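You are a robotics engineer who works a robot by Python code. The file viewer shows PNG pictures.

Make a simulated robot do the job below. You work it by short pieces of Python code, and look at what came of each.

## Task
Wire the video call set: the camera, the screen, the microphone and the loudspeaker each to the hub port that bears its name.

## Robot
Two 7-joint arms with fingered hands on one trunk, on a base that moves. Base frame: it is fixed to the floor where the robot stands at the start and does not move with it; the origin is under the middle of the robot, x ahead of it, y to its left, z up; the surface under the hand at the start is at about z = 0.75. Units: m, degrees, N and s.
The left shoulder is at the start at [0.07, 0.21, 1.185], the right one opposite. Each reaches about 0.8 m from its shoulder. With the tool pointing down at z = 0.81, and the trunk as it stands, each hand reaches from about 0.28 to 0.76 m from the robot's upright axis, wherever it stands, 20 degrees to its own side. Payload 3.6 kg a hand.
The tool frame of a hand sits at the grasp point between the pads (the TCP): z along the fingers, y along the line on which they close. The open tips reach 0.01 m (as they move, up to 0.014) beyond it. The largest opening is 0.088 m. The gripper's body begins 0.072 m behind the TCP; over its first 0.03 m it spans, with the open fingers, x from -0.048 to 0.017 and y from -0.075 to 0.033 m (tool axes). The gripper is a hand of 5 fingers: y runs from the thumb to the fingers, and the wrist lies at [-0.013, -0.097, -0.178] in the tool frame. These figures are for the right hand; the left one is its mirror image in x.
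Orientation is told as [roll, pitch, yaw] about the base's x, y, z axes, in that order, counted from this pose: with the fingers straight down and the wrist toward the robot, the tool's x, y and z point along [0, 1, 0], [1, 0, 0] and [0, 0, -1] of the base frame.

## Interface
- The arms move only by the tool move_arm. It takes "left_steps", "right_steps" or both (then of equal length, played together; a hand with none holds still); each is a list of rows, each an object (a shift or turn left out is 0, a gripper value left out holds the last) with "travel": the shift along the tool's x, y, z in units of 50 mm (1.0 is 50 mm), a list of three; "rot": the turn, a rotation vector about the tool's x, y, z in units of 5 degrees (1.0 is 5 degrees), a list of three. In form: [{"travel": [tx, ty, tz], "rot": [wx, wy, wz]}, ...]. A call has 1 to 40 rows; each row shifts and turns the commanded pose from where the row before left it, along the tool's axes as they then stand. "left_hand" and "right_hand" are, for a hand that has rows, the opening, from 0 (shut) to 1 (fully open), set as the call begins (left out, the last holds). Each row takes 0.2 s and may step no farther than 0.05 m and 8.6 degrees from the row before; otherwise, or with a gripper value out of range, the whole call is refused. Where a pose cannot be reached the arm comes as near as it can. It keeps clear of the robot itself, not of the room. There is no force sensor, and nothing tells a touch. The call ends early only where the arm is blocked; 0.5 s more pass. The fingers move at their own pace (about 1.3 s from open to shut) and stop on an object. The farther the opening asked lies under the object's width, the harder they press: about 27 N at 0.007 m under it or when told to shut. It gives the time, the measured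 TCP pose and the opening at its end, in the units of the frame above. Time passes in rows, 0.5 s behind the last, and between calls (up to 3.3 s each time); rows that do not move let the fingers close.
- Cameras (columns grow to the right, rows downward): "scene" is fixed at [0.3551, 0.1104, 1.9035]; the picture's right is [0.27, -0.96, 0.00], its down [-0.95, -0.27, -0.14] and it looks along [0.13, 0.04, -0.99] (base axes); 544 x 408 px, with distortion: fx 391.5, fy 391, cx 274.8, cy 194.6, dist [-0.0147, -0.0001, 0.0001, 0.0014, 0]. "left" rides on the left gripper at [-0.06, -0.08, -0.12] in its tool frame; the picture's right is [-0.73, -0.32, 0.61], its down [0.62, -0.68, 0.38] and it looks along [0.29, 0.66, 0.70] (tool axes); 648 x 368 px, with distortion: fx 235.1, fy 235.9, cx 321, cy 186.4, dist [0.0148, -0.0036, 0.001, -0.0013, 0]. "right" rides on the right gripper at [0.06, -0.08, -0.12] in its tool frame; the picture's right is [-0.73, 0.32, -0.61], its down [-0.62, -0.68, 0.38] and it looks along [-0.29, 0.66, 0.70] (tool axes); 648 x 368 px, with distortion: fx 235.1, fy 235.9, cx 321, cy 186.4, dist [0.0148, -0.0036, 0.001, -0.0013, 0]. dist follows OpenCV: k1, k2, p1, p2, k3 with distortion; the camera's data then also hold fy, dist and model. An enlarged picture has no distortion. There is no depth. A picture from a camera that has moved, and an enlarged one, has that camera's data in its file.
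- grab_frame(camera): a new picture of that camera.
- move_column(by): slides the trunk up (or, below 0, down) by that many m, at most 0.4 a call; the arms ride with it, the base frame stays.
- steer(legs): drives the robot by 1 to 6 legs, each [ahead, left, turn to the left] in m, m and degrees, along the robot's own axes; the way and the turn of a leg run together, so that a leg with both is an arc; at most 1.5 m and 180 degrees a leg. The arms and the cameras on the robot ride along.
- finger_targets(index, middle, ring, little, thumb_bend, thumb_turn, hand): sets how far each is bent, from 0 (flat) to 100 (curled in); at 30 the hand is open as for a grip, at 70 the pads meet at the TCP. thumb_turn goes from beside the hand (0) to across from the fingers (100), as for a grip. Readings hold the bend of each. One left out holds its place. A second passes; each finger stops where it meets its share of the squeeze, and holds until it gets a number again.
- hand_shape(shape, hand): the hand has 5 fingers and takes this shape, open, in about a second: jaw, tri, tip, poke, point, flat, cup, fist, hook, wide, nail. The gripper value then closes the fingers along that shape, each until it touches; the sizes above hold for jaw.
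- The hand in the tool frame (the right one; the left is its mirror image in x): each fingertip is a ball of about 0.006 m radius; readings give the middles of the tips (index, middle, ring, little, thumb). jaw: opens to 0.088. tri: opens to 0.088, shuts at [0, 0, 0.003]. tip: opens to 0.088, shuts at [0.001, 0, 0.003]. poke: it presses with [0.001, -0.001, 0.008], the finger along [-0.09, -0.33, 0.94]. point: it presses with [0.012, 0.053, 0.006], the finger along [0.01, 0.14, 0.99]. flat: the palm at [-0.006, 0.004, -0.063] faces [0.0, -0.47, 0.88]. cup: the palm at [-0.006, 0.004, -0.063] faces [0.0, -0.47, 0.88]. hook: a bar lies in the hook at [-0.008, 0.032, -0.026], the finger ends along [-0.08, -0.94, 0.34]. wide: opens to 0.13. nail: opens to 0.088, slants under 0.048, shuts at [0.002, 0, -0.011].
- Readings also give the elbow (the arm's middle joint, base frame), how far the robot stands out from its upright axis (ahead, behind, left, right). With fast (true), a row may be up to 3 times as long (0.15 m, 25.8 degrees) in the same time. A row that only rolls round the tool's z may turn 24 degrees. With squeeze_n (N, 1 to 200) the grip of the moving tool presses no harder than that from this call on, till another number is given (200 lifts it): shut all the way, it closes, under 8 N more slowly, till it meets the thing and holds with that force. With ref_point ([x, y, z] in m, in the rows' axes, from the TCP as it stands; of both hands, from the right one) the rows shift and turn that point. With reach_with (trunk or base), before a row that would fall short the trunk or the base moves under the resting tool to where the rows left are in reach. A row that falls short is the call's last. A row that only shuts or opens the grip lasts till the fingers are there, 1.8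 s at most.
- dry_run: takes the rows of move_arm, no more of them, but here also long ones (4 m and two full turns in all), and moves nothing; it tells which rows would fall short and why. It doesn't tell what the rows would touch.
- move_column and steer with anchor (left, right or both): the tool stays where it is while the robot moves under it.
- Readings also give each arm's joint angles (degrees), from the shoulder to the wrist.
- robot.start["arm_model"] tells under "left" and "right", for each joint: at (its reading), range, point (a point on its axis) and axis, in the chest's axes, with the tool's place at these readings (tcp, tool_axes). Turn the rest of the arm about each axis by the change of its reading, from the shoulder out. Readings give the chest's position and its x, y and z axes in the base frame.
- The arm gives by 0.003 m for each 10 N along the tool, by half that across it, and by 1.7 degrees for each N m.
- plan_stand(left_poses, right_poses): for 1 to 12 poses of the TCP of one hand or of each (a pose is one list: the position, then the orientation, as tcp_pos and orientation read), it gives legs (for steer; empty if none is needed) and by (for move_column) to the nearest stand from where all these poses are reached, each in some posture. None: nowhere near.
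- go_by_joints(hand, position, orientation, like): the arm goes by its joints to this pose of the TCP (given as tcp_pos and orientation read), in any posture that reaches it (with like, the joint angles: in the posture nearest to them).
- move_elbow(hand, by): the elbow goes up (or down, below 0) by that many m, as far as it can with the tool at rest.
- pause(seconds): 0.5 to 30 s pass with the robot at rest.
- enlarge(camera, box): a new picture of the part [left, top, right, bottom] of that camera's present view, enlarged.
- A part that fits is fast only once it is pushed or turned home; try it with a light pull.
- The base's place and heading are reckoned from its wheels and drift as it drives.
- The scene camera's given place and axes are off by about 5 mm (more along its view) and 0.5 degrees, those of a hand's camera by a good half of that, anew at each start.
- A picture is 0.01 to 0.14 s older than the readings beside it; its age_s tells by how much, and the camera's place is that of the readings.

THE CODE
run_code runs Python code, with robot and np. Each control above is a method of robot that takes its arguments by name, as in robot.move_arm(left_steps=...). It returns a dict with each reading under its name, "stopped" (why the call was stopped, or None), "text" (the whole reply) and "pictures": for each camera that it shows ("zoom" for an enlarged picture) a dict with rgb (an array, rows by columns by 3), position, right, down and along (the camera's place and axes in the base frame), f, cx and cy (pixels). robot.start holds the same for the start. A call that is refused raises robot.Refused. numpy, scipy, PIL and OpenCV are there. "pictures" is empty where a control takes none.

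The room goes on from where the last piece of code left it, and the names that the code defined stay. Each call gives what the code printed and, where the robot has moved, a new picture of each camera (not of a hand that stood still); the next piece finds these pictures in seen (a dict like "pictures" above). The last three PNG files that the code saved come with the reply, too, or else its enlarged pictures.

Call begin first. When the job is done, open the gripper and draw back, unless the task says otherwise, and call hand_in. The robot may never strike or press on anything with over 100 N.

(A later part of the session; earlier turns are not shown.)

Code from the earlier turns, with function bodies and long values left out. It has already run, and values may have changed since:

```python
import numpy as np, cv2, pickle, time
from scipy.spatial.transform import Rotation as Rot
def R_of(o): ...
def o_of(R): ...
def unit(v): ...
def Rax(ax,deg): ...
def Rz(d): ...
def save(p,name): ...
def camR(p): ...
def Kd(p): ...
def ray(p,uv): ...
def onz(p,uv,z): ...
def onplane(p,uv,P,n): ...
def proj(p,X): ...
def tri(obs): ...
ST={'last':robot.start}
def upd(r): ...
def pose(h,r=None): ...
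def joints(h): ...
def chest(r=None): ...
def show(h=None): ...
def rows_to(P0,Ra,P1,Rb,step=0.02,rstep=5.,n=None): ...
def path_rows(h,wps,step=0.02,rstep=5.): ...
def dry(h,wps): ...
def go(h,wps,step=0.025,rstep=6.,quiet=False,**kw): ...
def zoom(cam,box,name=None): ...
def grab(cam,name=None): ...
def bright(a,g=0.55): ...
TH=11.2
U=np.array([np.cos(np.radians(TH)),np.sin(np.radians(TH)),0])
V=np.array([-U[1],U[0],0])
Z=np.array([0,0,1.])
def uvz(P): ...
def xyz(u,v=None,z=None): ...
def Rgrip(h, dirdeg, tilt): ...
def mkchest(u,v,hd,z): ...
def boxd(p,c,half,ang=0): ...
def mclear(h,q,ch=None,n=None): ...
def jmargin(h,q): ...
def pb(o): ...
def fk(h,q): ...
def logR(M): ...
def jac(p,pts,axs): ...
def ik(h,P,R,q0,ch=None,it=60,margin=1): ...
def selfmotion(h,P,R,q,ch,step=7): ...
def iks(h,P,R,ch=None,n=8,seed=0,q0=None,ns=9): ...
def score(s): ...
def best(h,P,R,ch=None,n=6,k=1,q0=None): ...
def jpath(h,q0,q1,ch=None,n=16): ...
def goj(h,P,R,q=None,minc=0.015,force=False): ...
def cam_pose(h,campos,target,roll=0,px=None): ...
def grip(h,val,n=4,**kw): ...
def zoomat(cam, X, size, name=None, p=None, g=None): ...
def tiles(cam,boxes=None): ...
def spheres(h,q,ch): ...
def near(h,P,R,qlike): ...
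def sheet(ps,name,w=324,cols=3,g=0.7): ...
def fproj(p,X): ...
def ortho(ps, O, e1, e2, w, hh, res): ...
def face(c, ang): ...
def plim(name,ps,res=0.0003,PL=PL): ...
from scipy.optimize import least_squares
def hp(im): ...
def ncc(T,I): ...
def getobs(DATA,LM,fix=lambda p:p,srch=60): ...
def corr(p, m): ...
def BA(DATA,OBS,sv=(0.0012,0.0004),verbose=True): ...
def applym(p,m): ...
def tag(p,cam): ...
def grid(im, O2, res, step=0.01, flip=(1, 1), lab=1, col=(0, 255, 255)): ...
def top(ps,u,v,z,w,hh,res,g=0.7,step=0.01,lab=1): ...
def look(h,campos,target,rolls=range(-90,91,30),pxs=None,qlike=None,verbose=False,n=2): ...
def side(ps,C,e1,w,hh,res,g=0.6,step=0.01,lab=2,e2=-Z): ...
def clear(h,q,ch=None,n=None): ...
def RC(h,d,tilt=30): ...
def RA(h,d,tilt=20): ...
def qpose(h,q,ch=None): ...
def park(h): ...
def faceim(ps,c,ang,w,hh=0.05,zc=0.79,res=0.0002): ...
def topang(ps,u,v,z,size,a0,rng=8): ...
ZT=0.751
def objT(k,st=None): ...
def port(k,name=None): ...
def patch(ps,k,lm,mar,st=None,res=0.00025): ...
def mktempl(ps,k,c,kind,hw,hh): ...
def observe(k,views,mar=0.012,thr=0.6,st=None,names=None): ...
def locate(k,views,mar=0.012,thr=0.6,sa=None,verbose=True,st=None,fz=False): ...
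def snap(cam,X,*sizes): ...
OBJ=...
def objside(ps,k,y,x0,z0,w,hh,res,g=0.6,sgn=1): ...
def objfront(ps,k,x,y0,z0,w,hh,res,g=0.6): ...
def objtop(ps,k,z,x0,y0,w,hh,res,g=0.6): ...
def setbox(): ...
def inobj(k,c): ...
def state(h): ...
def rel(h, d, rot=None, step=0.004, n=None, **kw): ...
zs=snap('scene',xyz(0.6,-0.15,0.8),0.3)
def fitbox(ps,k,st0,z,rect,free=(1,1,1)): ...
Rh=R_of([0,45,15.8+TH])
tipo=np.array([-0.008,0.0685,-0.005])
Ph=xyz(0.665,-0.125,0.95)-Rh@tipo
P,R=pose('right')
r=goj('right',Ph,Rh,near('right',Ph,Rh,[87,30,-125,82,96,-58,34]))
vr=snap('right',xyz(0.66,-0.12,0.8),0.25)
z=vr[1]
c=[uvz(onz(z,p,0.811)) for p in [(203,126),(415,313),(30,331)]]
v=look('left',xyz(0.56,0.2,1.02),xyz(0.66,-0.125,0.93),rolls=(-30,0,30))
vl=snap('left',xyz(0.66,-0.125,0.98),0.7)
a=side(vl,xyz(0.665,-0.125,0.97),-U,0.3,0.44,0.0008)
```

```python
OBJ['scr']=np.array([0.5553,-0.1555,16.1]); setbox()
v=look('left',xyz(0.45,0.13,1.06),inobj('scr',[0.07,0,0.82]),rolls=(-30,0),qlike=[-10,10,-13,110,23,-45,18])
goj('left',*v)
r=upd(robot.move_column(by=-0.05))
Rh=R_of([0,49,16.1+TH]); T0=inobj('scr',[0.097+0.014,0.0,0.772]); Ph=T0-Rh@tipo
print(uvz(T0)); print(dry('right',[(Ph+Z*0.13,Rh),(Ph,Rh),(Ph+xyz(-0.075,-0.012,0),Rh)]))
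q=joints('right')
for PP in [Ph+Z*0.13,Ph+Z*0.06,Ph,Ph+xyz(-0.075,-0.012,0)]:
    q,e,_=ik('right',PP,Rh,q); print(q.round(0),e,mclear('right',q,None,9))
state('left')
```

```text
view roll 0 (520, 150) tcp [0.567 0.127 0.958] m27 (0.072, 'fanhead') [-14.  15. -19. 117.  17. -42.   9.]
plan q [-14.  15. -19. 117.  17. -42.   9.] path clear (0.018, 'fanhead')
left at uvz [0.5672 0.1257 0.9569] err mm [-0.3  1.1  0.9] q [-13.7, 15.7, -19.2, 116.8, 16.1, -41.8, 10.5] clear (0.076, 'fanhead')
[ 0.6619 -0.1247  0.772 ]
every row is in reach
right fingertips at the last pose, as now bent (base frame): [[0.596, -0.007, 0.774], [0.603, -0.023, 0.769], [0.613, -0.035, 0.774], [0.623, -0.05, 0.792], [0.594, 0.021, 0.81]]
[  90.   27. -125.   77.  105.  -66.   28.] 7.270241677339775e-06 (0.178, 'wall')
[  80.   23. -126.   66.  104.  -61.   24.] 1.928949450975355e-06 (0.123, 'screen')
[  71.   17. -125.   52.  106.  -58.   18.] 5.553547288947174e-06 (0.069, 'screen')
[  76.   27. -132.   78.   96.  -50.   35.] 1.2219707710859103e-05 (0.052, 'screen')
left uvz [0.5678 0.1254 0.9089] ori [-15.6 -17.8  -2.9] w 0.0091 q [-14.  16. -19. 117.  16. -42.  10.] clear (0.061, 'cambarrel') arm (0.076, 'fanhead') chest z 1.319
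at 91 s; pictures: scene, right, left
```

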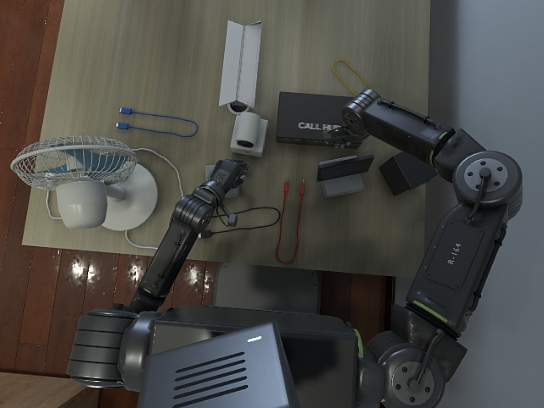

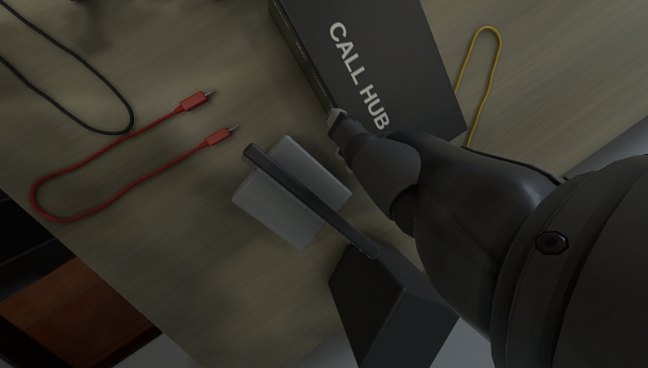

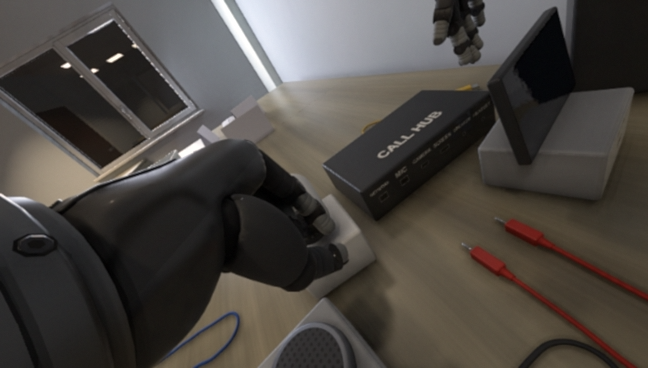

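```python
go('right',[(Ph+Z*0.12,Rh),(Ph+Z*0.06,Rh)],step=0.015)
vl=snap('left',T0+Z*0.07,0.4); save(bright(vl[1]),'a.png')
go('right',[(Ph,Rh)],step=0.01); state('right'); print(ST['last']['right_fingertips'])
vl=snap('left',T0+Z*0.06,0.4); save(bright(vl[1]),'b.png')
```

```text
right at [ 0.6267 -0.0096  0.8805] [-0.2 49.1 26.9] err mm [-0.1  0.6 -0.1] deg [ 0.2 -0.   0.2] w 0.0308 q [79.9, 23.7, -124.6, 67.2, 102.9, -61.7, 24.6]
right at [ 0.6272 -0.0095  0.8197] [-0.2 49.1 26.9] err mm [-0.6  0.5  0.7] deg [ 0.2 -0.   0.2] w 0.0308 q [69.9, 18.1, -122.3, 52.5, 102.6, -59.4, 18.3]
right uvz [ 0.6134 -0.1311  0.8197] ori [-0.2 49.1 26.9] w 0.0308 q [  70.   18. -122.   52.  103.  -59.   18.] clear (-0.022, 'screen') arm (0.068, 'screen') chest z 1.32
[[0.0082, 0.0674, -0.0061], [-0.0088, 0.0698, -0.0024], [-0.0241, 0.0681, -0.0079], [-0.0428, 0.0558, -0.0216], [0.0335, 0.0473, -0.039]]
at 95 s; pictures: scene, right, a.png, b.png
```

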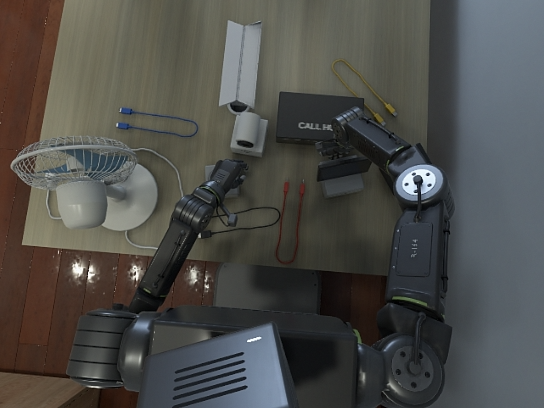

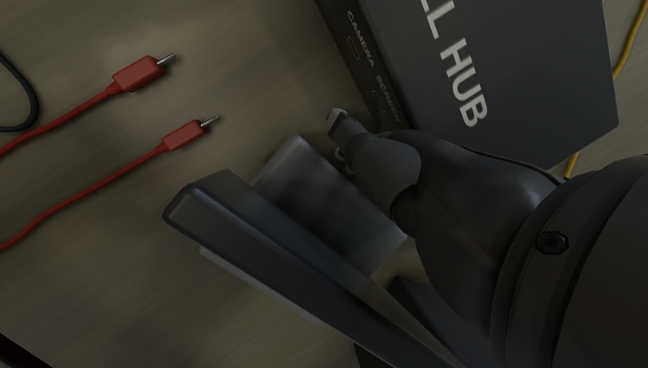

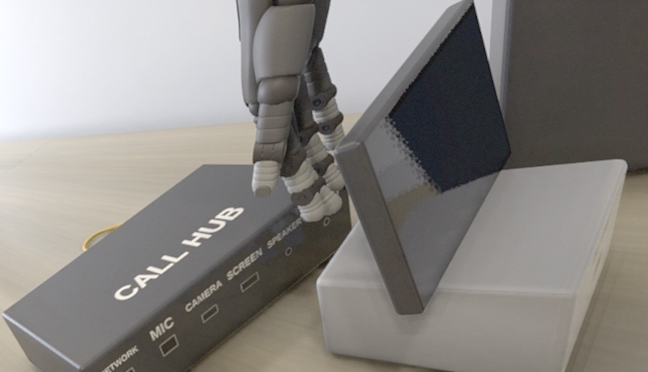

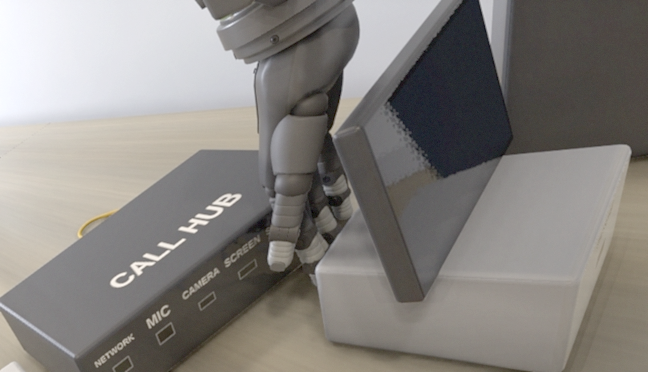

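```python
r=rel('right',xyz(-0.025,-0.005,0),step=0.003); print(r['right_fingertips'],r['right_bend'])
vl=snap('left',T0+Z*0.06,0.4); save(bright(vl[1]),'a.png')
```

```text
right asked mm [-25.  -5.   0.] got [-21.9  -3.4   1.6] rot [ 0.3 -0.8  0.4] uvz [ 0.5915 -0.1346  0.8213] w 0.0307
[[0.0082, 0.0674, -0.0061], [-0.0073, 0.0686, -0.0011], [-0.0245, 0.0645, -0.0055], [-0.0428, 0.0558, -0.0216], [0.0335, 0.0473, -0.039]] [15.0, 17.0, 18.0, 14.0, 74.0, 7.0]
at 97 s; pictures: scene, right, a.png
```

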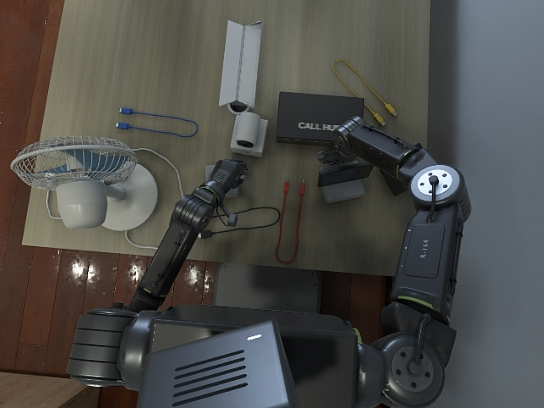

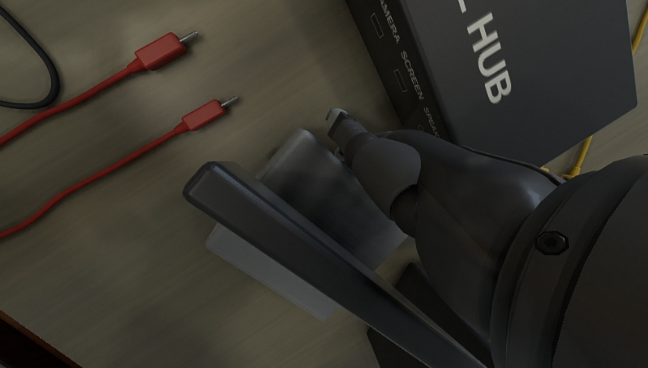

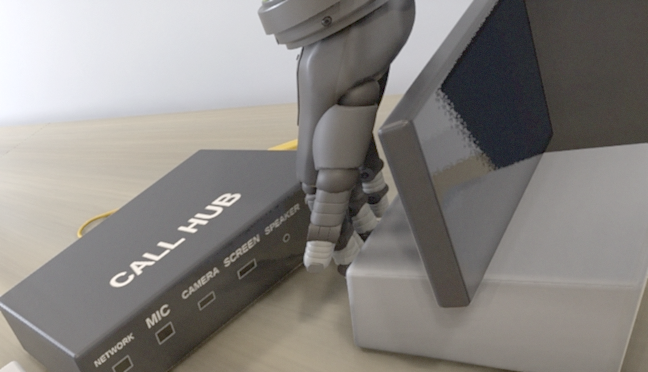

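```python
r=rel('right',xyz(-0.033,-0.02,0),step=0.004)
r=rel('right',xyz(0.012,0.003,0),step=0.004)
P,R=pose('right'); go('right',[(P+Z*0.17,R)],step=0.02); state('right')
vr=snap('right',xyz(0.56,-0.16,0.81),0.25)
save(top(vr,0.58,-0.16,0.811,0.2,0.2,0.0004,lab=2),'a.png')
print(locate('hub',[snap('left',xyz(0.7,-0.07,0.8),0.3)]))
```

```text
right asked mm [-33. -20.   0.] got [-31.8 -20.7  -0.7] rot [ 0.1  0.  -0. ] uvz [ 0.5597 -0.1553  0.8206] w 0.032
right asked mm [12.  3.  0.] got [ 9.3  2.8 -1.1] rot [-0.3  0.7 -0.1] uvz [ 0.569  -0.1524  0.8195] w 0.0309
right at [ 0.5859 -0.0411  0.9898] [-0.  48.9 27.1] err mm [ 1.9  2.1 -0.3] deg [-0.   0.1  0.2] w 0.0309 q [92.9, 40.7, -119.9, 96.3, 96.9, -71.4, 36.1]
right uvz [ 0.5668 -0.1541  0.9898] ori [-0.  48.9 27.1] w 0.0309 q [  93.   41. -120.   96.   97.  -71.   36.] clear (0.078, 'screen') arm (0.118, 'wall') chest z 1.32
hub [ 0.6995 -0.0686 -0.1486] moved mm [ 1.2 -0.6] deg -0.05 dz 0.0 NET/0:0.98,0.2 MIC/0:0.99,0.1 CAM/0:0.99,0.0 SCR/0:0.99,0.0 SPK/0:0.97,0.1 HEA/0:0.92,0.1 t1/0:0.95,0.0 t2/0:0.93,0.0 t3/0:0.92,0.0 t4/0:0.92,0.1
[ 0.6995 -0.0686 -0.1486]
at 103 s; pictures: scene, right, a.png
```

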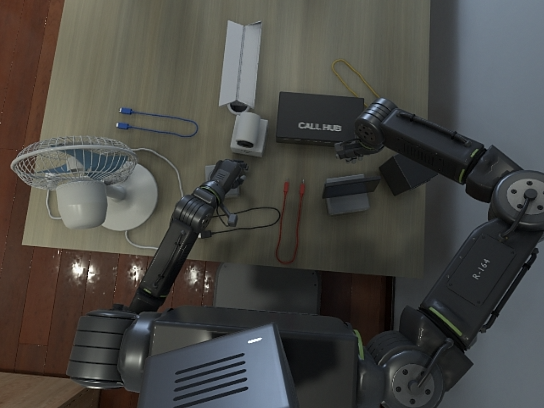

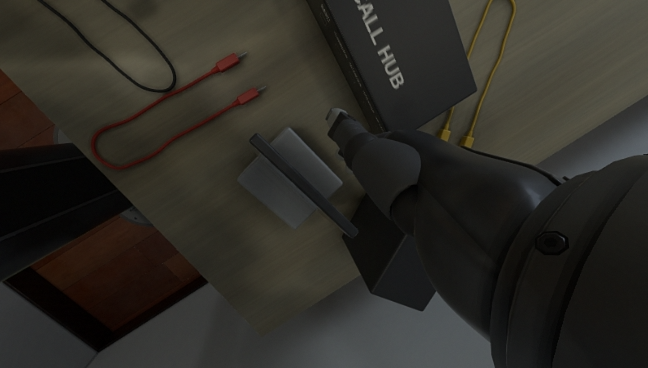

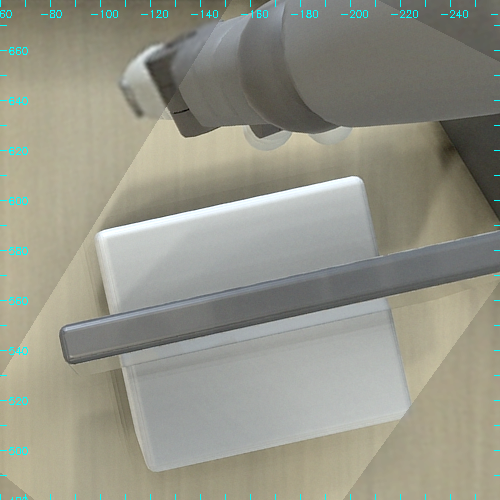

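```python
OBJ['scr']=np.array([0.5025,-0.172,11.8]); setbox()
upd(robot.hand_shape(shape='tip',hand='right')); grip('right',0.0,1,squeeze_n=10)
Tp=port('hub','SPK')
for c in [(0.62,-0.33,1.02),(0.64,-0.26,1.0),(0.62,-0.22,1.08),(0.66,-0.36,0.98),(0.58,-0.30,1.05),(0.66,-0.25,0.92)]:
    print(c,end=' '); v=look('right',xyz(*c),Tp,rolls=range(-120,121,30),pxs=[(212,150),(100,150),(100,280),(250,40)],n=3)
```

```text
(0.62, -0.33, 1.02) view roll -30 (100, 150) tcp [ 0.752 -0.295  0.943] m21 (0.06, 'speaker') [  79.   52. -126.   60.   25.   32.   53.]
(0.64, -0.26, 1.0) view roll -30 (250, 40) tcp [ 0.756 -0.261  0.894] m28 (0.054, 'speaker') [  78.   40. -119.   66.   89.  -25.  -46.]
(0.62, -0.22, 1.08) view roll -30 (250, 40) tcp [ 0.716 -0.271  0.967] m19 (0.062, 'speaker') [  95.   42. -128.   83.   73.  -46.  -10.]
(0.66, -0.36, 0.98) view roll -60 (250, 40) tcp [ 0.78  -0.269  0.935] m14 (0.036, 'speaker') [  81.   44. -133.   57.   22.   34.   -3.]
(0.58, -0.3, 1.05) view roll -60 (250, 40) tcp [ 0.72  -0.278  0.983] m20 (0.044, 'wall') [  92.   60. -127.   97.   41.  -19.  -18.]
(0.66, -0.25, 0.92) view roll -60 (250, 40) tcp [ 0.789 -0.182  0.862] m14 (0.005, 'speaker') [  75.   30. -133.   57.   46.   12.  -19.]
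at 109 s; pictures: scene, right
```

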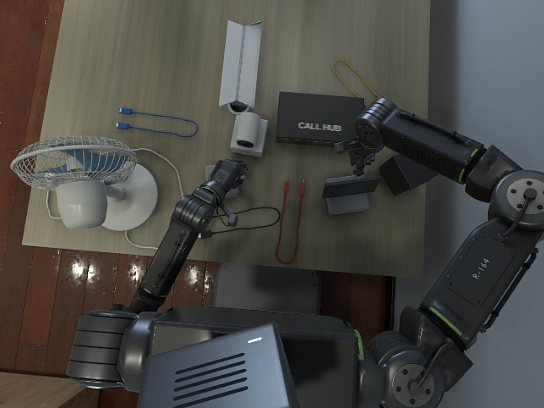

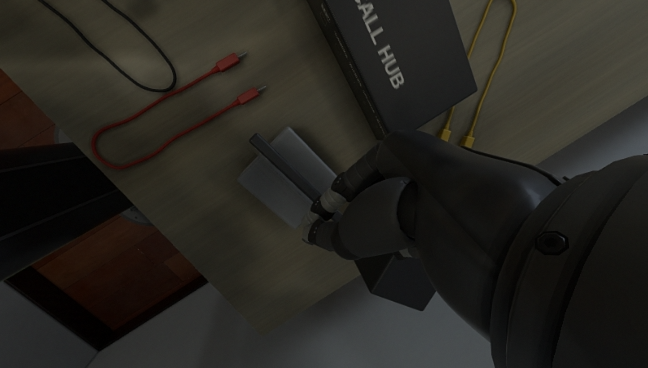

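```python
VA=look('right',xyz(0.635,-0.29,1.0),Tp,rolls=range(-60,1,15),pxs=[(212,150),(150,100),(250,40)],n=2)
goj('right',*VA)
TILT=28
def graspP(h,front,hd,R,back=0.019,zc=0.0068):
    # TCP so that the middle between the finger balls lies 'back' behind the plug body's front face, zc over the table
    d=Rz(hd)@U; c=xyz(front[0],front[1],ZT+zc)-d*back; s=1 if h=='right' else -1
    return c-R@np.array([s*0.0007,0,0.003])
Rg=RC('left',-1,TILT); Pg=graspP('left',(0.5765,-0.034),-1,Rg)
q=near('left',Pg+Z*0.05,Rg,[9,11,-49,91,24,-44,-56]); goj('left',Pg+Z*0.05,Rg,q)
r=grip('left',0.3,1); print(r['left_fingertips'])
vl=snap('left',xyz(0.56,-0.02,0.76),0.13); save(bright(vl[1]),'a.png')
save(top(vl,0.562,-0.01,0.762,0.08,0.08,0.0002),'b.png')
```

```text
view roll -30 (250, 40) tcp [ 0.754 -0.278  0.899] m42 (0.054, 'speaker') [  71.   46. -105.   65.   96.  -27.  -63.]
plan q [  71.   46. -105.   65.   96.  -27.  -63.] path clear (0.054, 'speaker')
right at uvz [ 0.7544 -0.2789  0.8987] err mm [-0.5  0.9  0.1] q [72.0, 46.2, -107.1, 65.6, 97.8, -26.3, -63.8] clear (0.055, 'speaker')
plan q [ 11.   7. -50.  85.  24. -42. -57.] path clear (0.017, 'screen')
left at uvz [ 0.556  -0.0345  0.8094] err mm [0.5 1.  1.4] q [10.7, 7.8, -51.2, 85.4, 22.9, -41.8, -55.6] clear (0.017, 'screen')
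[[-0.0001, 0.0196, 0.0038], [0.0071, -0.0028, -0.0401], [0.0208, -0.0056, -0.0457], [0.0305, -0.0072, -0.0515], [-0.0003, -0.0203, 0.0024]]
at 114 s; pictures: scene, right, left, a.png, b.png
```

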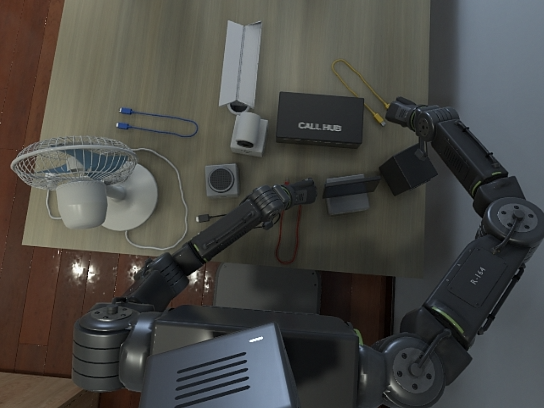

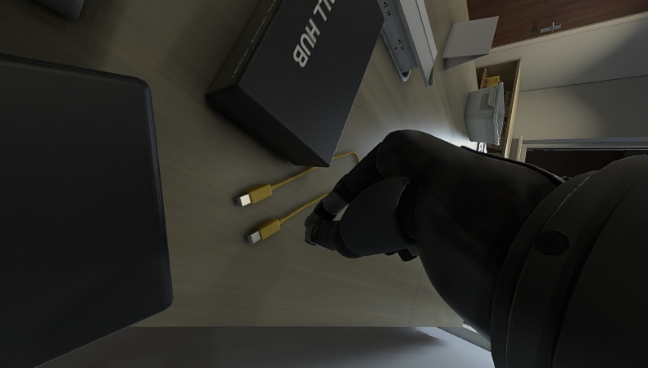

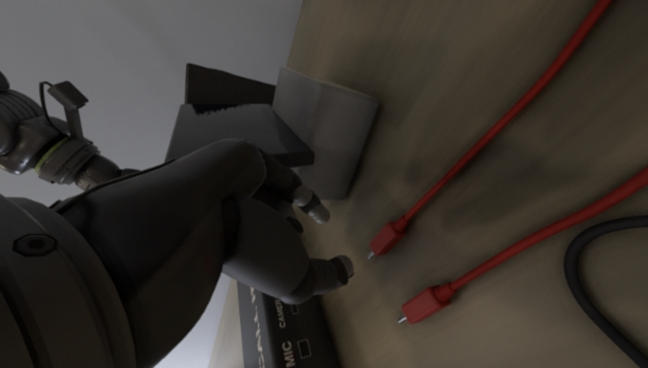

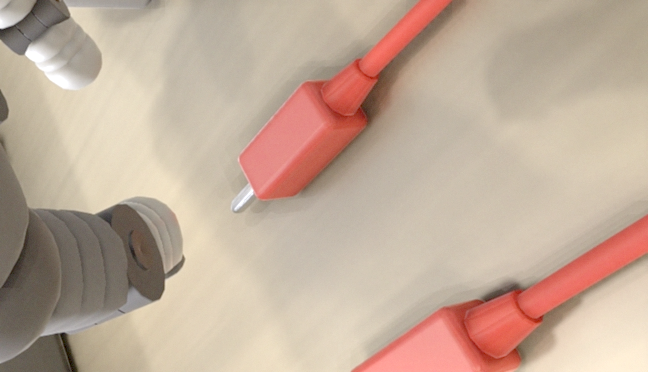

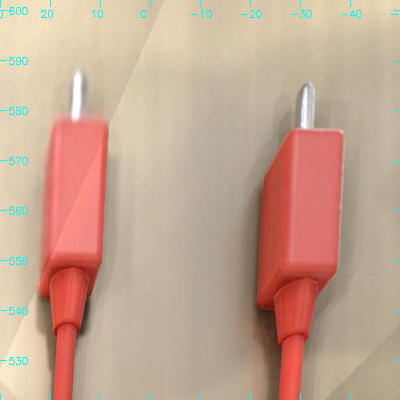

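```python
Pg=graspP('left',(0.5762,-0.0337),-1,Rg)
go('left',[(Pg+Z*0.006,Rg)],step=0.01)
go('left',[(Pg,Rg)],step=0.003); state('left'); print(uvz(Pg))
vl=snap('left',Pg,0.07); save(bright(vl[1]),'a.png')
```

```text
left at [0.5524 0.076  0.7667] [ 28.    0.1 -80.1] err mm [-0.1 -0.6  0.1] deg [-0.1 -0.   0.3] w 0.0263 q [12.3, 6.6, -53.5, 74.6, 27.1, -33.1, -59.6]
left at [0.5522 0.0749 0.7604] [ 27.9  -0.3 -79.7] err mm [0.1 0.5 0.4] deg [ 0.3 -0.  -0.1] w 0.0263 q [12.4, 6.1, -53.7, 72.7, 27.6, -31.4, -59.9]
left uvz [ 0.5562 -0.0338  0.7604] ori [ 27.9  -0.3 -79.7] w 0.0263 q [ 12.   6. -54.  73.  28. -31. -60.] clear (-0.0, 'table') arm (0.082, 'mic') chest z 1.32
[ 0.5564 -0.0334  0.7608]
at 116 s; pictures: scene, left, a.png
```

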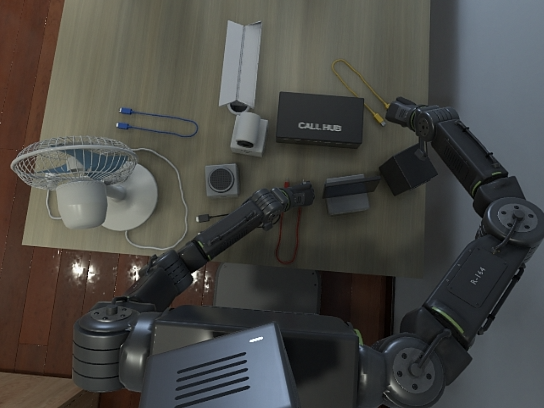

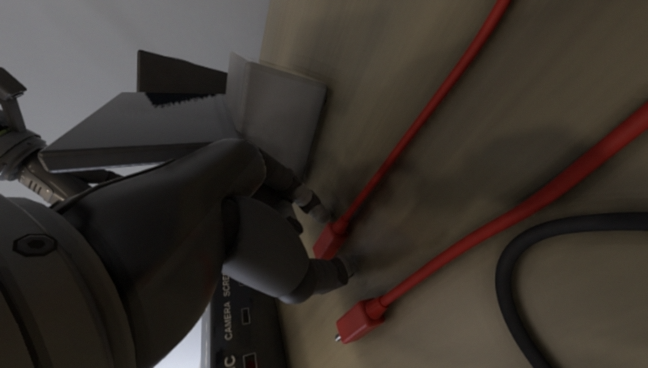

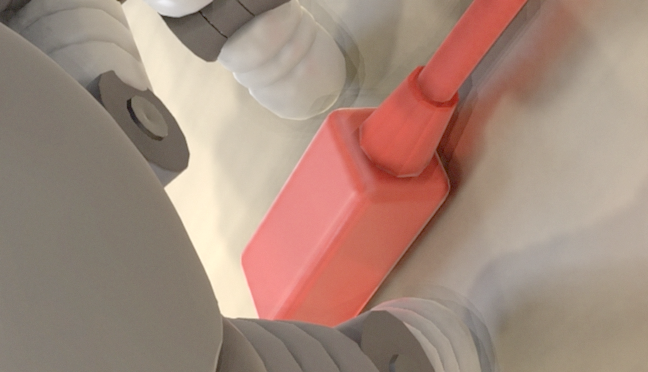

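```python
r=grip('left',0.0,1,squeeze_n=20); print(r['left_fingertips'],r['left_gripper_width'])
vl=snap('left',Pg,0.07); a=bright(vl[1])
r=rel('left',Z*0.025,step=0.005); print(r['left_fingertips'],r['left_gripper_width'])
vl=snap('left',pose('left')[0],0.07); save(np.hstack([a,bright(vl[1])]),'a.png')
```

```text
[[-0.0029, 0.007, 0.0041], [0.0066, -0.0032, -0.0458], [0.0216, -0.0063, -0.052], [0.0298, -0.0065, -0.0564], [0.0003, -0.0121, 0.0017]] 0.008
left asked mm [ 0.  0. 25.] got [-0.5  1.1 25.4] rot [ 0.1 -0.   0. ] uvz [ 0.5556 -0.0335  0.7866] w 0.0093
[[-0.0029, 0.007, 0.0041], [0.0073, -0.0026, -0.0498], [0.0213, -0.0037, -0.0547], [0.0307, -0.0041, -0.059], [-0.0024, -0.0121, 0.0014]] 0.0093
at 120 s; pictures: scene, left, a.png
```

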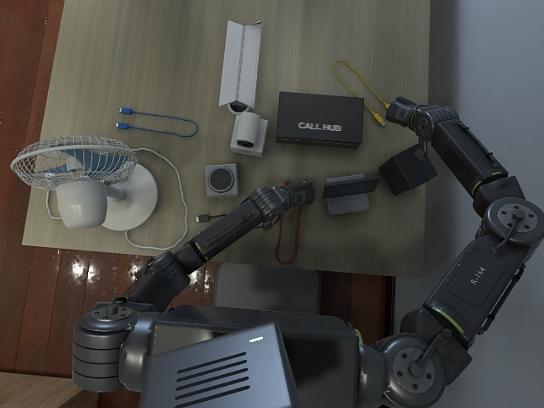

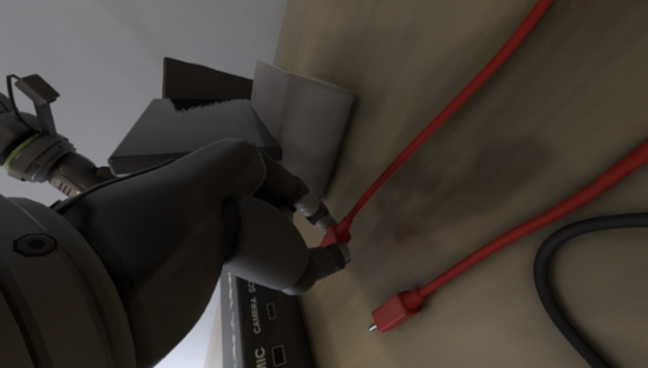

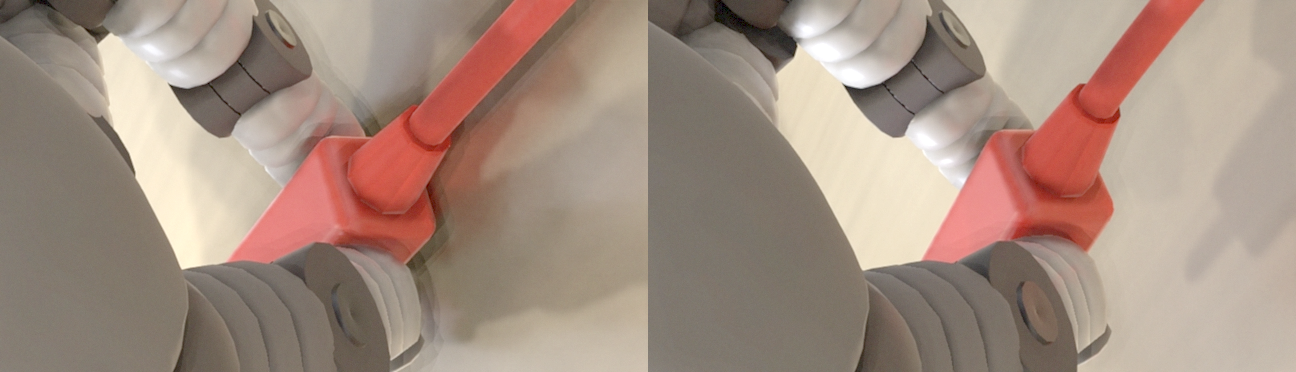

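```python
Rg=RC('left',0,TILT)
wps=[(xyz(0.635,-0.04,0.79),Rg),(xyz(0.645,-0.127,0.79),Rg)]
q=joints('left')
for PP,RR in wps: q,e,_=ik('left',PP,RR,q); print(q.round(0),e,mclear('left',q))
go('left',wps,step=0.012); state('left'); print(ST['last']['left_fingertips'])
P,R=pose('left')
vr=snap('right',P+U*0.02,0.11); vl=snap('left',P+U*0.02,0.11)
save(bright(vr[1]),'a.png'); save(bright(vl[1]),'b.png')
```

```text
[ 25.   2. -54.  61.  38. -33. -65.] 1.1013489132081116e-05 (0.029, 'table')
[ 33. -16. -54.  35.  39. -25. -68.] 1.5438760262020493e-05 (0.002, 'screen')
left at [0.659  0.0017 0.7906] [ 27.8  -0.1 -78.7] err mm [-1.6 -1.  -0.6] deg [ 0.1 -0.2 -0.1] w 0.007 q [42.8, -11.9, -85.8, 36.5, 50.9, -17.5, -44.2]
left uvz [ 0.6468 -0.1263  0.7906] ori [ 27.8  -0.1 -78.7] w 0.007 q [ 43. -12. -86.  36.  51. -18. -44.] clear (0.001, 'screen') arm (0.02, 'screen') chest z 1.32
[[-0.0005, 0.0072, 0.0033], [0.0073, -0.0026, -0.0498], [0.0213, -0.0037, -0.0547], [0.0307, -0.0041, -0.059], [0.0005, -0.0115, 0.0026]]
at 125 s; pictures: scene, left, a.png, b.png
```

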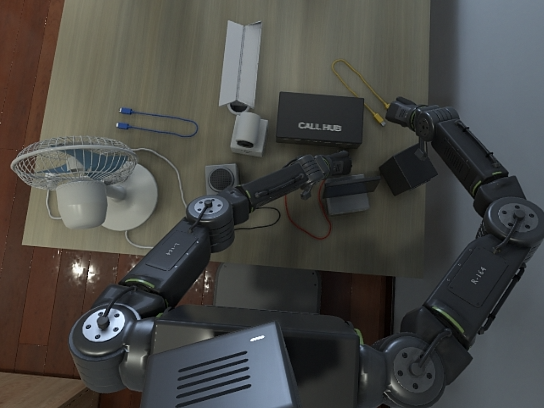

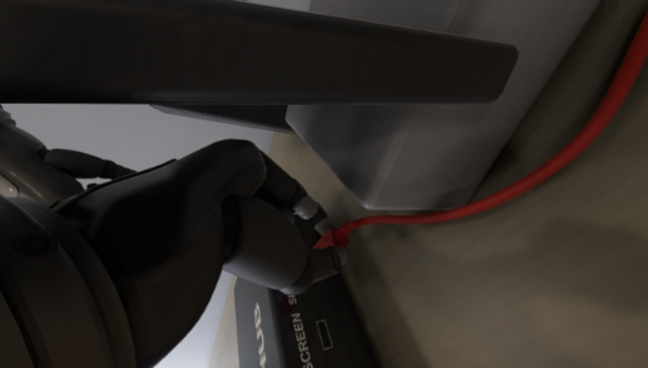

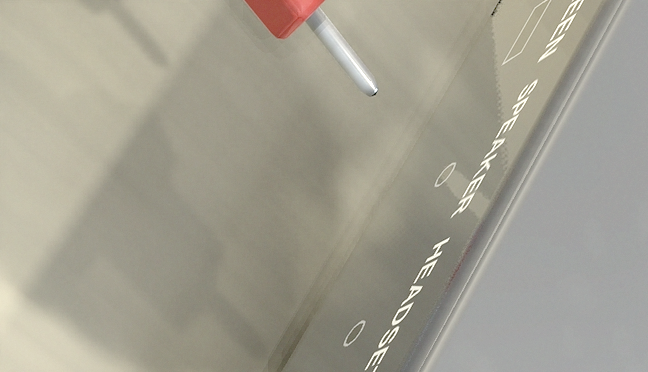

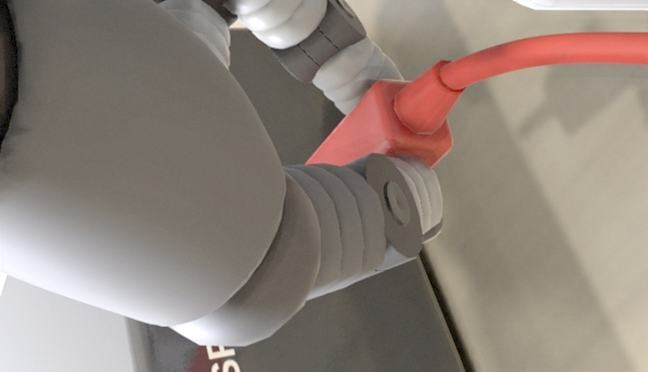

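```python
P,R=pose('left'); go('left',[(P+Z*0.012-U*0.0,R)],step=0.006)
r=upd(robot.move_column(by=-0.06,anchor='both')); state('left'); state('right')
VB=look('right',xyz(0.63,-0.27,1.02),Tp-U*0.02,rolls=range(-60,1,15),pxs=[(212,150),(150,120),(220,100)],n=2)
for c in [(0.60,-0.33,1.0),(0.70,-0.33,0.97),(0.72,-0.28,0.90),(0.74,-0.22,1.0),(0.70,-0.16,1.08)]:
    print(c,end=' '); v=look('right',xyz(*c),Tp-U*0.02,rolls=range(-90,91,30),pxs=[(212,150),(100,150),(220,90),(100,280)],n=2)
```

```text
left at [0.6582 0.0008 0.8014] [ 27.8  -0.1 -78.7] err mm [0.8 0.9 1.2] deg [0. 0. 0.] w 0.0088 q [42.9, -9.5, -84.3, 42.4, 44.8, -20.7, -38.9]
left uvz [ 0.6453 -0.1274  0.8032] ori [ 27.8  -0.1 -78.7] w 0.0088 q [ 45.  -3. -81.  61.  36. -33. -28.] clear (0.007, 'screen') arm (0.03, 'screen') chest z 1.262
right uvz [ 0.755  -0.2785  0.8989] ori [-25.3  14.9  79.2] w 0.0 q [  81.   51. -110.   75.   94.  -31.  -56.] clear (0.056, 'speaker') arm (0.076, 'wall') chest z 1.262
view roll -15 (220, 100) tcp [ 0.732 -0.252  0.902] m40 (0.061, 'speaker') [  80.   51. -107.   74.  106.  -38.  -55.]
(0.6, -0.33, 1.0) view roll -60 (220, 90) tcp [ 0.722 -0.247  0.947] m37 (0.049, 'wall') [  34.   58.  -41.   88.   98.  -44. -105.]
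(0.7, -0.33, 0.97) view roll -60 (220, 90) tcp [ 0.77  -0.198  0.922] m16 (0.028, 'speaker') [  61.   41.  -73.   48.  132.  -65. -150.]
(0.72, -0.28, 0.9) view roll -90 (220, 90) tcp [ 0.728 -0.124  0.894] m7 (0.023, 'speaker') [  72.   31. -122.   41.    5.   74.  -26.]
(0.74, -0.22, 1.0) view roll -30 (220, 90) tcp [ 0.789 -0.12   0.89 ] m19 (0.063, 'hub') [  78.   19. -109.   35.  133.  -62. -133.]
(0.7, -0.16, 1.08) view roll 0 (100, 150) tcp [ 0.802 -0.134  0.964] m33 (0.137, 'hub') [  86.   30. -104.   60.  103.  -48.  -55.]
at 128 s; pictures: scene, left
```

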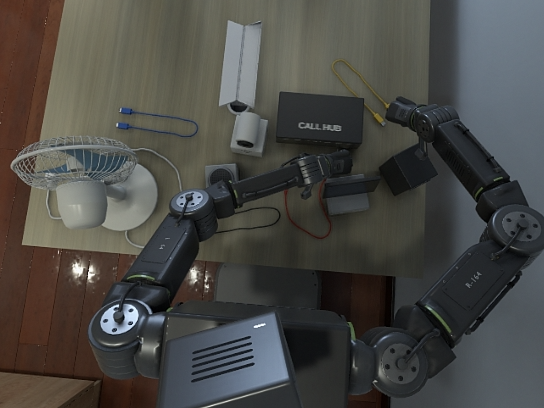

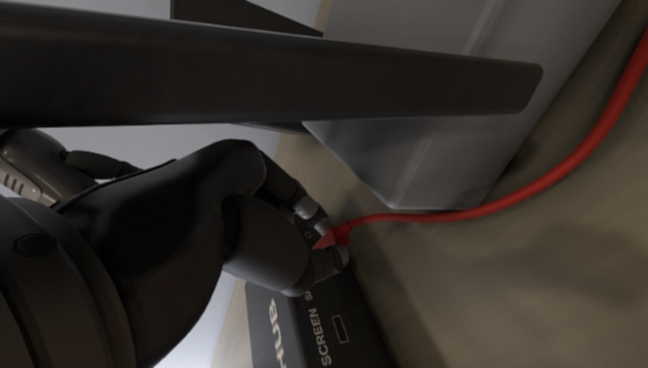

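```python
lib13 = r'''
from scipy.spatial import ConvexHull
from scipy.ndimage import map_coordinates
def regview(view,k,thr=0.55,mar=0.006,verbose=True,names=None):
    # correct the camera pose of a view so that the markings of k fall where OBJ[k] says
    for it in range(2):
        ob=observe(k,[view],mar if it==0 else 0.004,thr,None,names)
        if not ob: print('reg: nothing seen'); return view
        O,R=objT(k); CR=camR(view[0]); X=np.array([O+R@o[4] for o in ob]); D=np.array([CR@o[3] for o in ob])
        def res(m):
            pos,C2=corr(view[0],m); v=(X-pos)@C2.T; d=np.linalg.norm(v,axis=1)[:,None]
            return np.r_[((v/d-D)*d/0.00015).ravel(),m[:3]/0.003,m[3:]/0.001]
        s=least_squares(res,np.zeros(6),loss='soft_l1',x_scale=0.001)
        if it==0: e0=np.linalg.norm(res(np.zeros(6))[:-6].reshape(-1,3),axis=1)*0.15
        e=np.linalg.norm(s.fun[:-6].reshape(-1,3),axis=1)*0.15
        view=[applym(p,s.x) for p in view]
    if verbose: print('reg',view[0]['cam'],'before %.1f'%np.median(e0),' '.join('%s:%.2f' % (o[0],x) for o,x in zip(ob,e)))
    return view
PLUG={'red':dict(w=0.011,h=0.011,tw=0.0035,th=0.0035,L=0.014),'black':dict(w=0.0205,h=0.011,tw=0.014,th=0.0045,L=0.010),
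      'blue':dict(w=0.018,h=0.010,tw=0.012,th=0.0045,L=0.010),'yellow':dict(w=0.017,h=0.014,tw=0.012,th=0.008,L=0.012)}
def boxpts(x0,x1,w,h,r): return np.array([[x,y,z] for x in (x0+r,x1-r) for y in (-w/2+r,w/2-r) for z in (-h/2+r,h/2-r)])
def prims(col):
    d=PLUG[col]; r=0.0012; a=np.linspace(0,2*np.pi,16,endpoint=False)
    body=(boxpts(-0.030,0,d['w'],d['h'],r),r)
    tip=(np.array([[0,0,0],[d['L']-0.0017,0,0.]]),0.00175) if col=='red' else (boxpts(-0.0003,d['L'],d['tw'],d['th'],0.0003),0.0003)
    cone=(np.r_[np.c_[a*0-0.030,0.0039*np.cos(a),0.0039*np.sin(a)],np.c_[a*0-0.040,0.0026*np.cos(a),0.0026*np.sin(a)]],0.0)
    return [body,tip,cone]
def outline(p,pr,X,R,ds=5):
    # samples of the silhouette: 3D model point, picture point, normal, radius px
    pts,r=pr; W=X+pts@R.T; uv=fproj(p,W); rp=r*p['f']/((W.mean(0)-p['position'])@p['along'])
    idx=[0,1] if len(pts)==2 else list(ConvexHull(uv).vertices); S=[]; poly=[]
    for i,j in zip(idx,idx[1:]+idx[:1]):
        t=uv[j]-uv[i]; L=np.linalg.norm(t); n=np.array([t[1],-t[0]])/max(L,1e-9); poly+=[uv[i]+n*rp,uv[j]+n*rp]
        m=int(L/ds)
        for s in (np.arange(m)+0.5)/max(m,1): S.append((pts[i]*(1-s)+pts[j]*s,n))
    if len(pts)==2:
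        t=unit(uv[1]-uv[0])
        for an in (-0.5,-0.25,0,0.25,0.5): S.append((pts[1],np.array([t[0]*np.cos(an)-t[1]*np.sin(an),t[0]*np.sin(an)+t[1]*np.cos(an)])))
        poly=poly[:2]+[uv[1]+t*rp]+poly[2:]
    return S,rp,np.array(poly,np.float32)
def colscore(im,col):
    a=np.asarray(im).astype(np.float32)+6; r,g,b=a[...,0],a[...,1],a[...,2]; s=r+g+b
    if col=='red': return np.clip(((r-g)/s-0.06)/0.12,0,1)
    if col=='blue': return np.clip(((b-r)/s-0.03)/0.12,0,1)
    if col=='yellow': return np.clip((((r+g)/2-b)/s-0.11)/0.1,0,1)
    return None
def fitplug(ps,col,X,R,srch=(0.0025,0.0015,0.0008,0.0005,0.0004),prior=(0.01,0.5),usecone=True,pts2=None,verbose=True,flat=False):
    X=np.array(X,float); R=np.array(R); X0,R0_=X.copy(),R.copy(); PR=prims(col)
    pre=[(np.log(cv2.GaussianBlur(np.asarray(p['rgb']).astype(np.float32),(0,0),0.9)+10),colscore(cv2.GaussianBlur(np.asarray(p['rgb']).astype(np.uint8),(0,0),0.7),col)) for p in ps]
    for sr in srch:
        M=[]
        for vi,(p,(lg,cs)) in enumerate(zip(ps,pre)):
            sc=p['f']/((X-p['position'])@p['along']); H,W=lg.shape[:2]; OL=[outline(p,pr,X,R,max(3,0.0007*sc)) for pr in PR]
            ts=np.arange(-max(2.5,sr*sc),max(2.5,sr*sc)+0.01,0.5)
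            for k,(S,rp,poly) in enumerate(OL):
                if k==2 and not usecone: continue
                for m,n in S:
                    c=fproj(p,X+R@m)+n*rp
                    if not(4<c[0]<W-5 and 4<c[1]<H-5): continue
                    if any(cv2.pointPolygonTest(OL[j][2],(float(c[0]),float(c[1])),True)>-0.0004*sc for j in range(3) if j!=k): continue
                    if k==2 and m[0]<-0.0398: continue
                    if 'mask' in p and not p['mask'][int(c[1]),int(c[0])]: continue
                    q=c+ts[:,None]*n; smp=lambda A,o:map_coordinates(A,[q[:,1]+o*n[1],q[:,0]+o*n[0]],order=1,mode='nearest')
                    if cs is not None and k!=1: g=smp(cs,-1.2)-smp(cs,1.2); ok=0.3
                    else: g=np.sqrt(sum((smp(lg[...,ch],-1)-smp(lg[...,ch],1))**2 for ch in range(3))); ok=0.07
                    gw=g*np.exp(-0.5*(ts/ts[-1]/0.8)**2); i=int(np.argmax(gw))
                    if g[i]<ok or i in(0,len(ts)-1): continue
                    sel=slice(max(0,i-3),i+4); w=np.maximum(g[sel]-0.6*g[i],0); t=(w*ts[sel]).sum()/w.sum()
                    M.append((vi,m,n,c@n+t-rp,sc,k,c+t*n))
        if len(M)<10: print('fit: too few edges',len(M)); return X,R,[]
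        vi=np.array([m[0] for m in M]); mm=np.array([m[1] for m in M]); nn=np.array([m[2] for m in M]); tt=np.array([m[3] for m in M]); ss=np.array([m[4] for m in M])
        def res(x):
            R2=Rot.from_rotvec(x[3:]).as_matrix()@R; Wp=X+x[:3]+mm@R2.T; e=np.zeros(len(M))
            for j,p in enumerate(ps):
                s_=vi==j
                if s_.any(): e[s_]=((fproj(p,Wp[s_])*nn[s_]).sum(1)-tt[s_])/ss[s_]
            ex=[(fproj(ps[j],X+x[:3]+R2@np.array(m))-uv)/(ps[j]['f']/((X-ps[j]['position'])@ps[j]['along']))/0.00005 for j,m,uv in (pts2 or [])]
            if flat: ex.append(np.array([(X[2]+x[2]-ZT-PLUG[col]['h']/2)/0.00003,R2[2,0]/0.001,R2[2,1]/0.001]))
            return e/0.00015,np.concatenate([(X+x[:3]-X0)/prior[0],logR(R2@R0_.T)/prior[1]]+ex)
        c2=max(1,sr/0.0006)
        def rr(x):
            a,b=res(x); return np.r_[np.sign(a)*c2*np.sqrt(np.log1p((a/c2)**2)),b]
        s=least_squares(rr,np.zeros(6),x_scale=[.001]*3+[.05]*3); e=res(s.x)[0]*0.15
        X=X+s.x[:3]; R=Rot.from_rotvec(s.x[3:]).as_matrix()@R
    if verbose:
        sd=np.sqrt(np.diag(np.linalg.inv(s.jac.T@s.jac)))
        print('fit',col,'n',[int((vi==j).sum()) for j in range(len(ps))],'med %.2f'%np.median(np.abs(e)),'front',uvz(X),'hd,pitch,roll',ypr(R).round(1),'sd',(sd[:3]*1000).round(2),np.degrees(sd[3:]).round(1))
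    return X,R,M
def Rplug(hd,pitch=0,roll=0): return Rz(hd+TH)@Rax([0,1,0],-pitch)@Rax([1,0,0],roll)
def ypr(R):
    y,p,r=Rot.from_matrix(Rz(-TH)@R).as_euler('ZYX',degrees=True); return np.array([y,-p,r])
def overlay(p,col,X,R,M=(),vi=0,g=0.6,marks=()):
    im=np.ascontiguousarray(bright(p,g))
    for pr in prims(col):
        poly=outline(p,pr,X,R)[2]; cv2.polylines(im,[np.int32(poly*16)],True,(0,255,0),1,cv2.LINE_AA,4)
    for m in M:
        if m[0]==vi: cv2.circle(im,tuple(int(round(x)) for x in m[6]),1,(0,0,255),-1)
    for W in marks:
        uv=fproj(p,np.asarray(W))
        if np.abs(uv).max()<3000: cv2.drawMarker(im,(int(round(uv[0])),int(round(uv[1]))),(255,0,255),0,9)
    return im
def hcat(ims):
    H=max(i.shape[0] for i in ims); return np.hstack([np.pad(i,((0,H-i.shape[0]),(0,0),(0,0))) for i in ims])
def crop(im,p,X,w=430,hh=372):
    uv=fproj(p,np.asarray(X)); x0=int(np.clip(uv[0]-w/2,0,im.shape[1]-w)); return im[:hh,x0:x0+w]
'''
open('lib13.py','w').write(lib13); exec(lib13)
P,R=pose('left'); Cc=P+U*0.015
goj('right',*VB); v1=regview(snap('right',Cc,0.3,0.09),'hub')
VC=look('right',xyz(0.71,-0.17,1.06),Tp-U*0.02,rolls=range(-30,31,15),pxs=[(150,150),(100,150)],n=2)
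goj('right',*VC); v2=regview(snap('right',Cc,0.3,0.09),'hub')
save(hcat([bright(v1[2]),bright(v2[2])]),'a.png')
```

```text
plan q [  80.   51. -107.   74.  106.  -38.  -55.] path clear (0.056, 'speaker')
right at uvz [ 0.731  -0.2523  0.9017] err mm [0.6 0.9 0.5] q [81.6, 50.9, -108.7, 74.5, 107.7, -37.6, -55.3] clear (0.06, 'speaker')
reg right before 1.8 MIC:0.06 CAM:0.06 SCR:0.20 SPK:0.13 HEA:0.14 t1:0.09 t2:0.05 t3:0.04 t4:0.04
view roll 15 (100, 150) tcp [ 0.807 -0.162  0.937] m34 (0.111, 'hub') [  85.   28. -108.   52.  108.  -47.  -50.]
plan q [  85.   28. -108.   52.  108.  -47.  -50.] path clear (0.06, 'speaker')
right at uvz [ 0.808  -0.1619  0.9367] err mm [-0.9  0.2  0.6] q [84.4, 28.4, -107.5, 53.2, 107.6, -47.3, -49.5] clear (0.113, 'hub')
reg right before 1.1 t1:0.01 t2:0.02 t3:0.00 t4:0.01
at 134 s; pictures: scene, right, a.png
```

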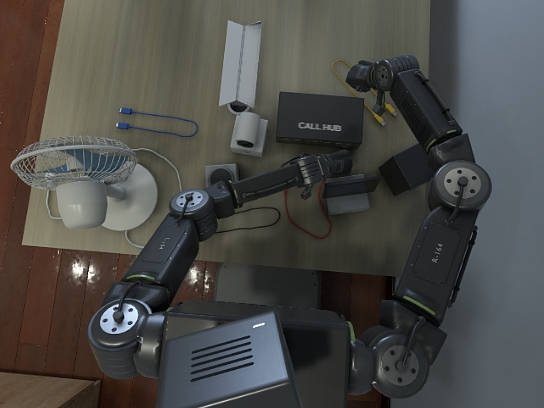

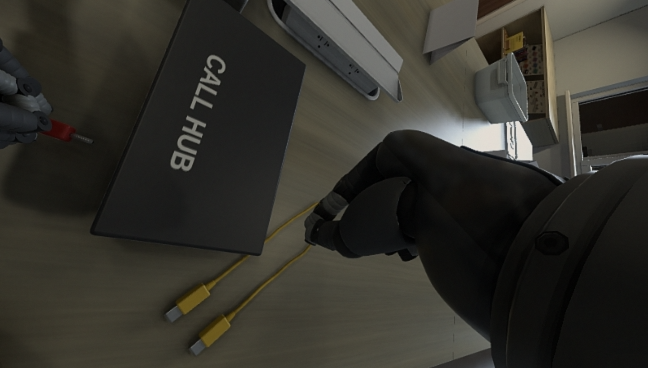

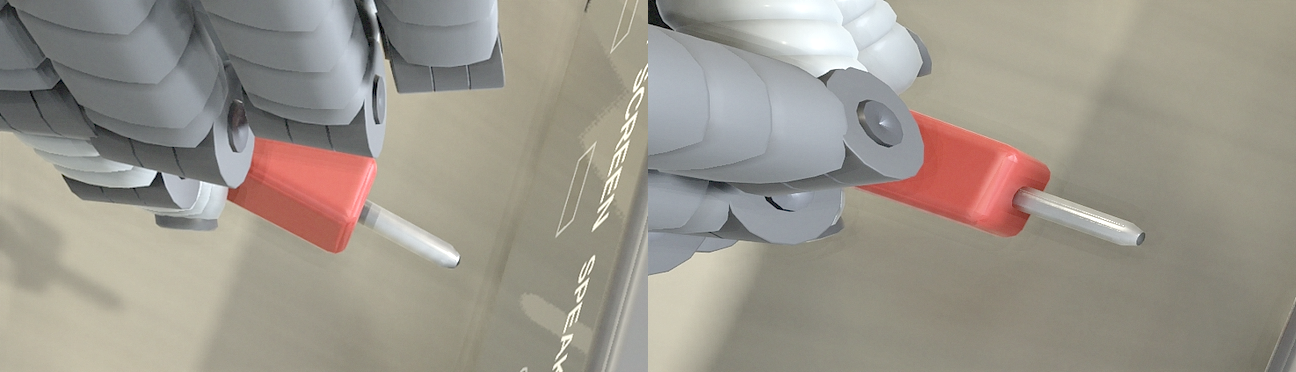

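```python
vl=snap('left',P,0.08)
A,e1=tri([(v1[2],(458,262)),(v2[2],(493,239))]); B,e2=tri([(v1[2],(362,209)),(v2[2],(372,198))]); d=unit(A-B)
print(uvz(A),uvz(B),e1,e2,np.linalg.norm(A-B)); hd=np.degrees(np.arctan2(d@V,d@U)); pt=np.degrees(np.arcsin(d[2])); print(hd,pt)
X,Rq,M=fitplug([v1[2],v2[2]],'red',A-d*0.014,Rplug(hd,pt),usecone=False)
save(hcat([overlay(v1[2],'red',X,Rq,M,0),overlay(v2[2],'red',X,Rq,M,1)]),'a.png'); save(overlay(vl[1],'red',X,Rq),'b.png')
print('tcp',uvz(pose('left')[0]),ST['last']['left_fingertips'])
```

```text
[ 0.6797 -0.1258  0.8045] [ 0.6664 -0.1247  0.8022] [9.323361532393692e-05, 9.323361532373818e-05] [0.0002405457925665161, 0.000240545792566609] 0.013569630341902094
-4.405005299200955 9.446030228096319
fit red n [79, 99] med 0.03 front [ 0.6661 -0.1246  0.8017] hd,pitch,roll [-5.1 12.2 -0.5] sd [0.04 0.02 0.06] [0.3 0.3 0.2]
tcp [ 0.6455 -0.1274  0.8017] [[-0.0005, 0.0072, 0.0033], [0.0073, -0.0026, -0.0498], [0.0213, -0.0037, -0.0547], [0.0307, -0.0041, -0.059], [0.0002, -0.0124, 0.0021]]
at 138 s; pictures: a.png, b.png
```

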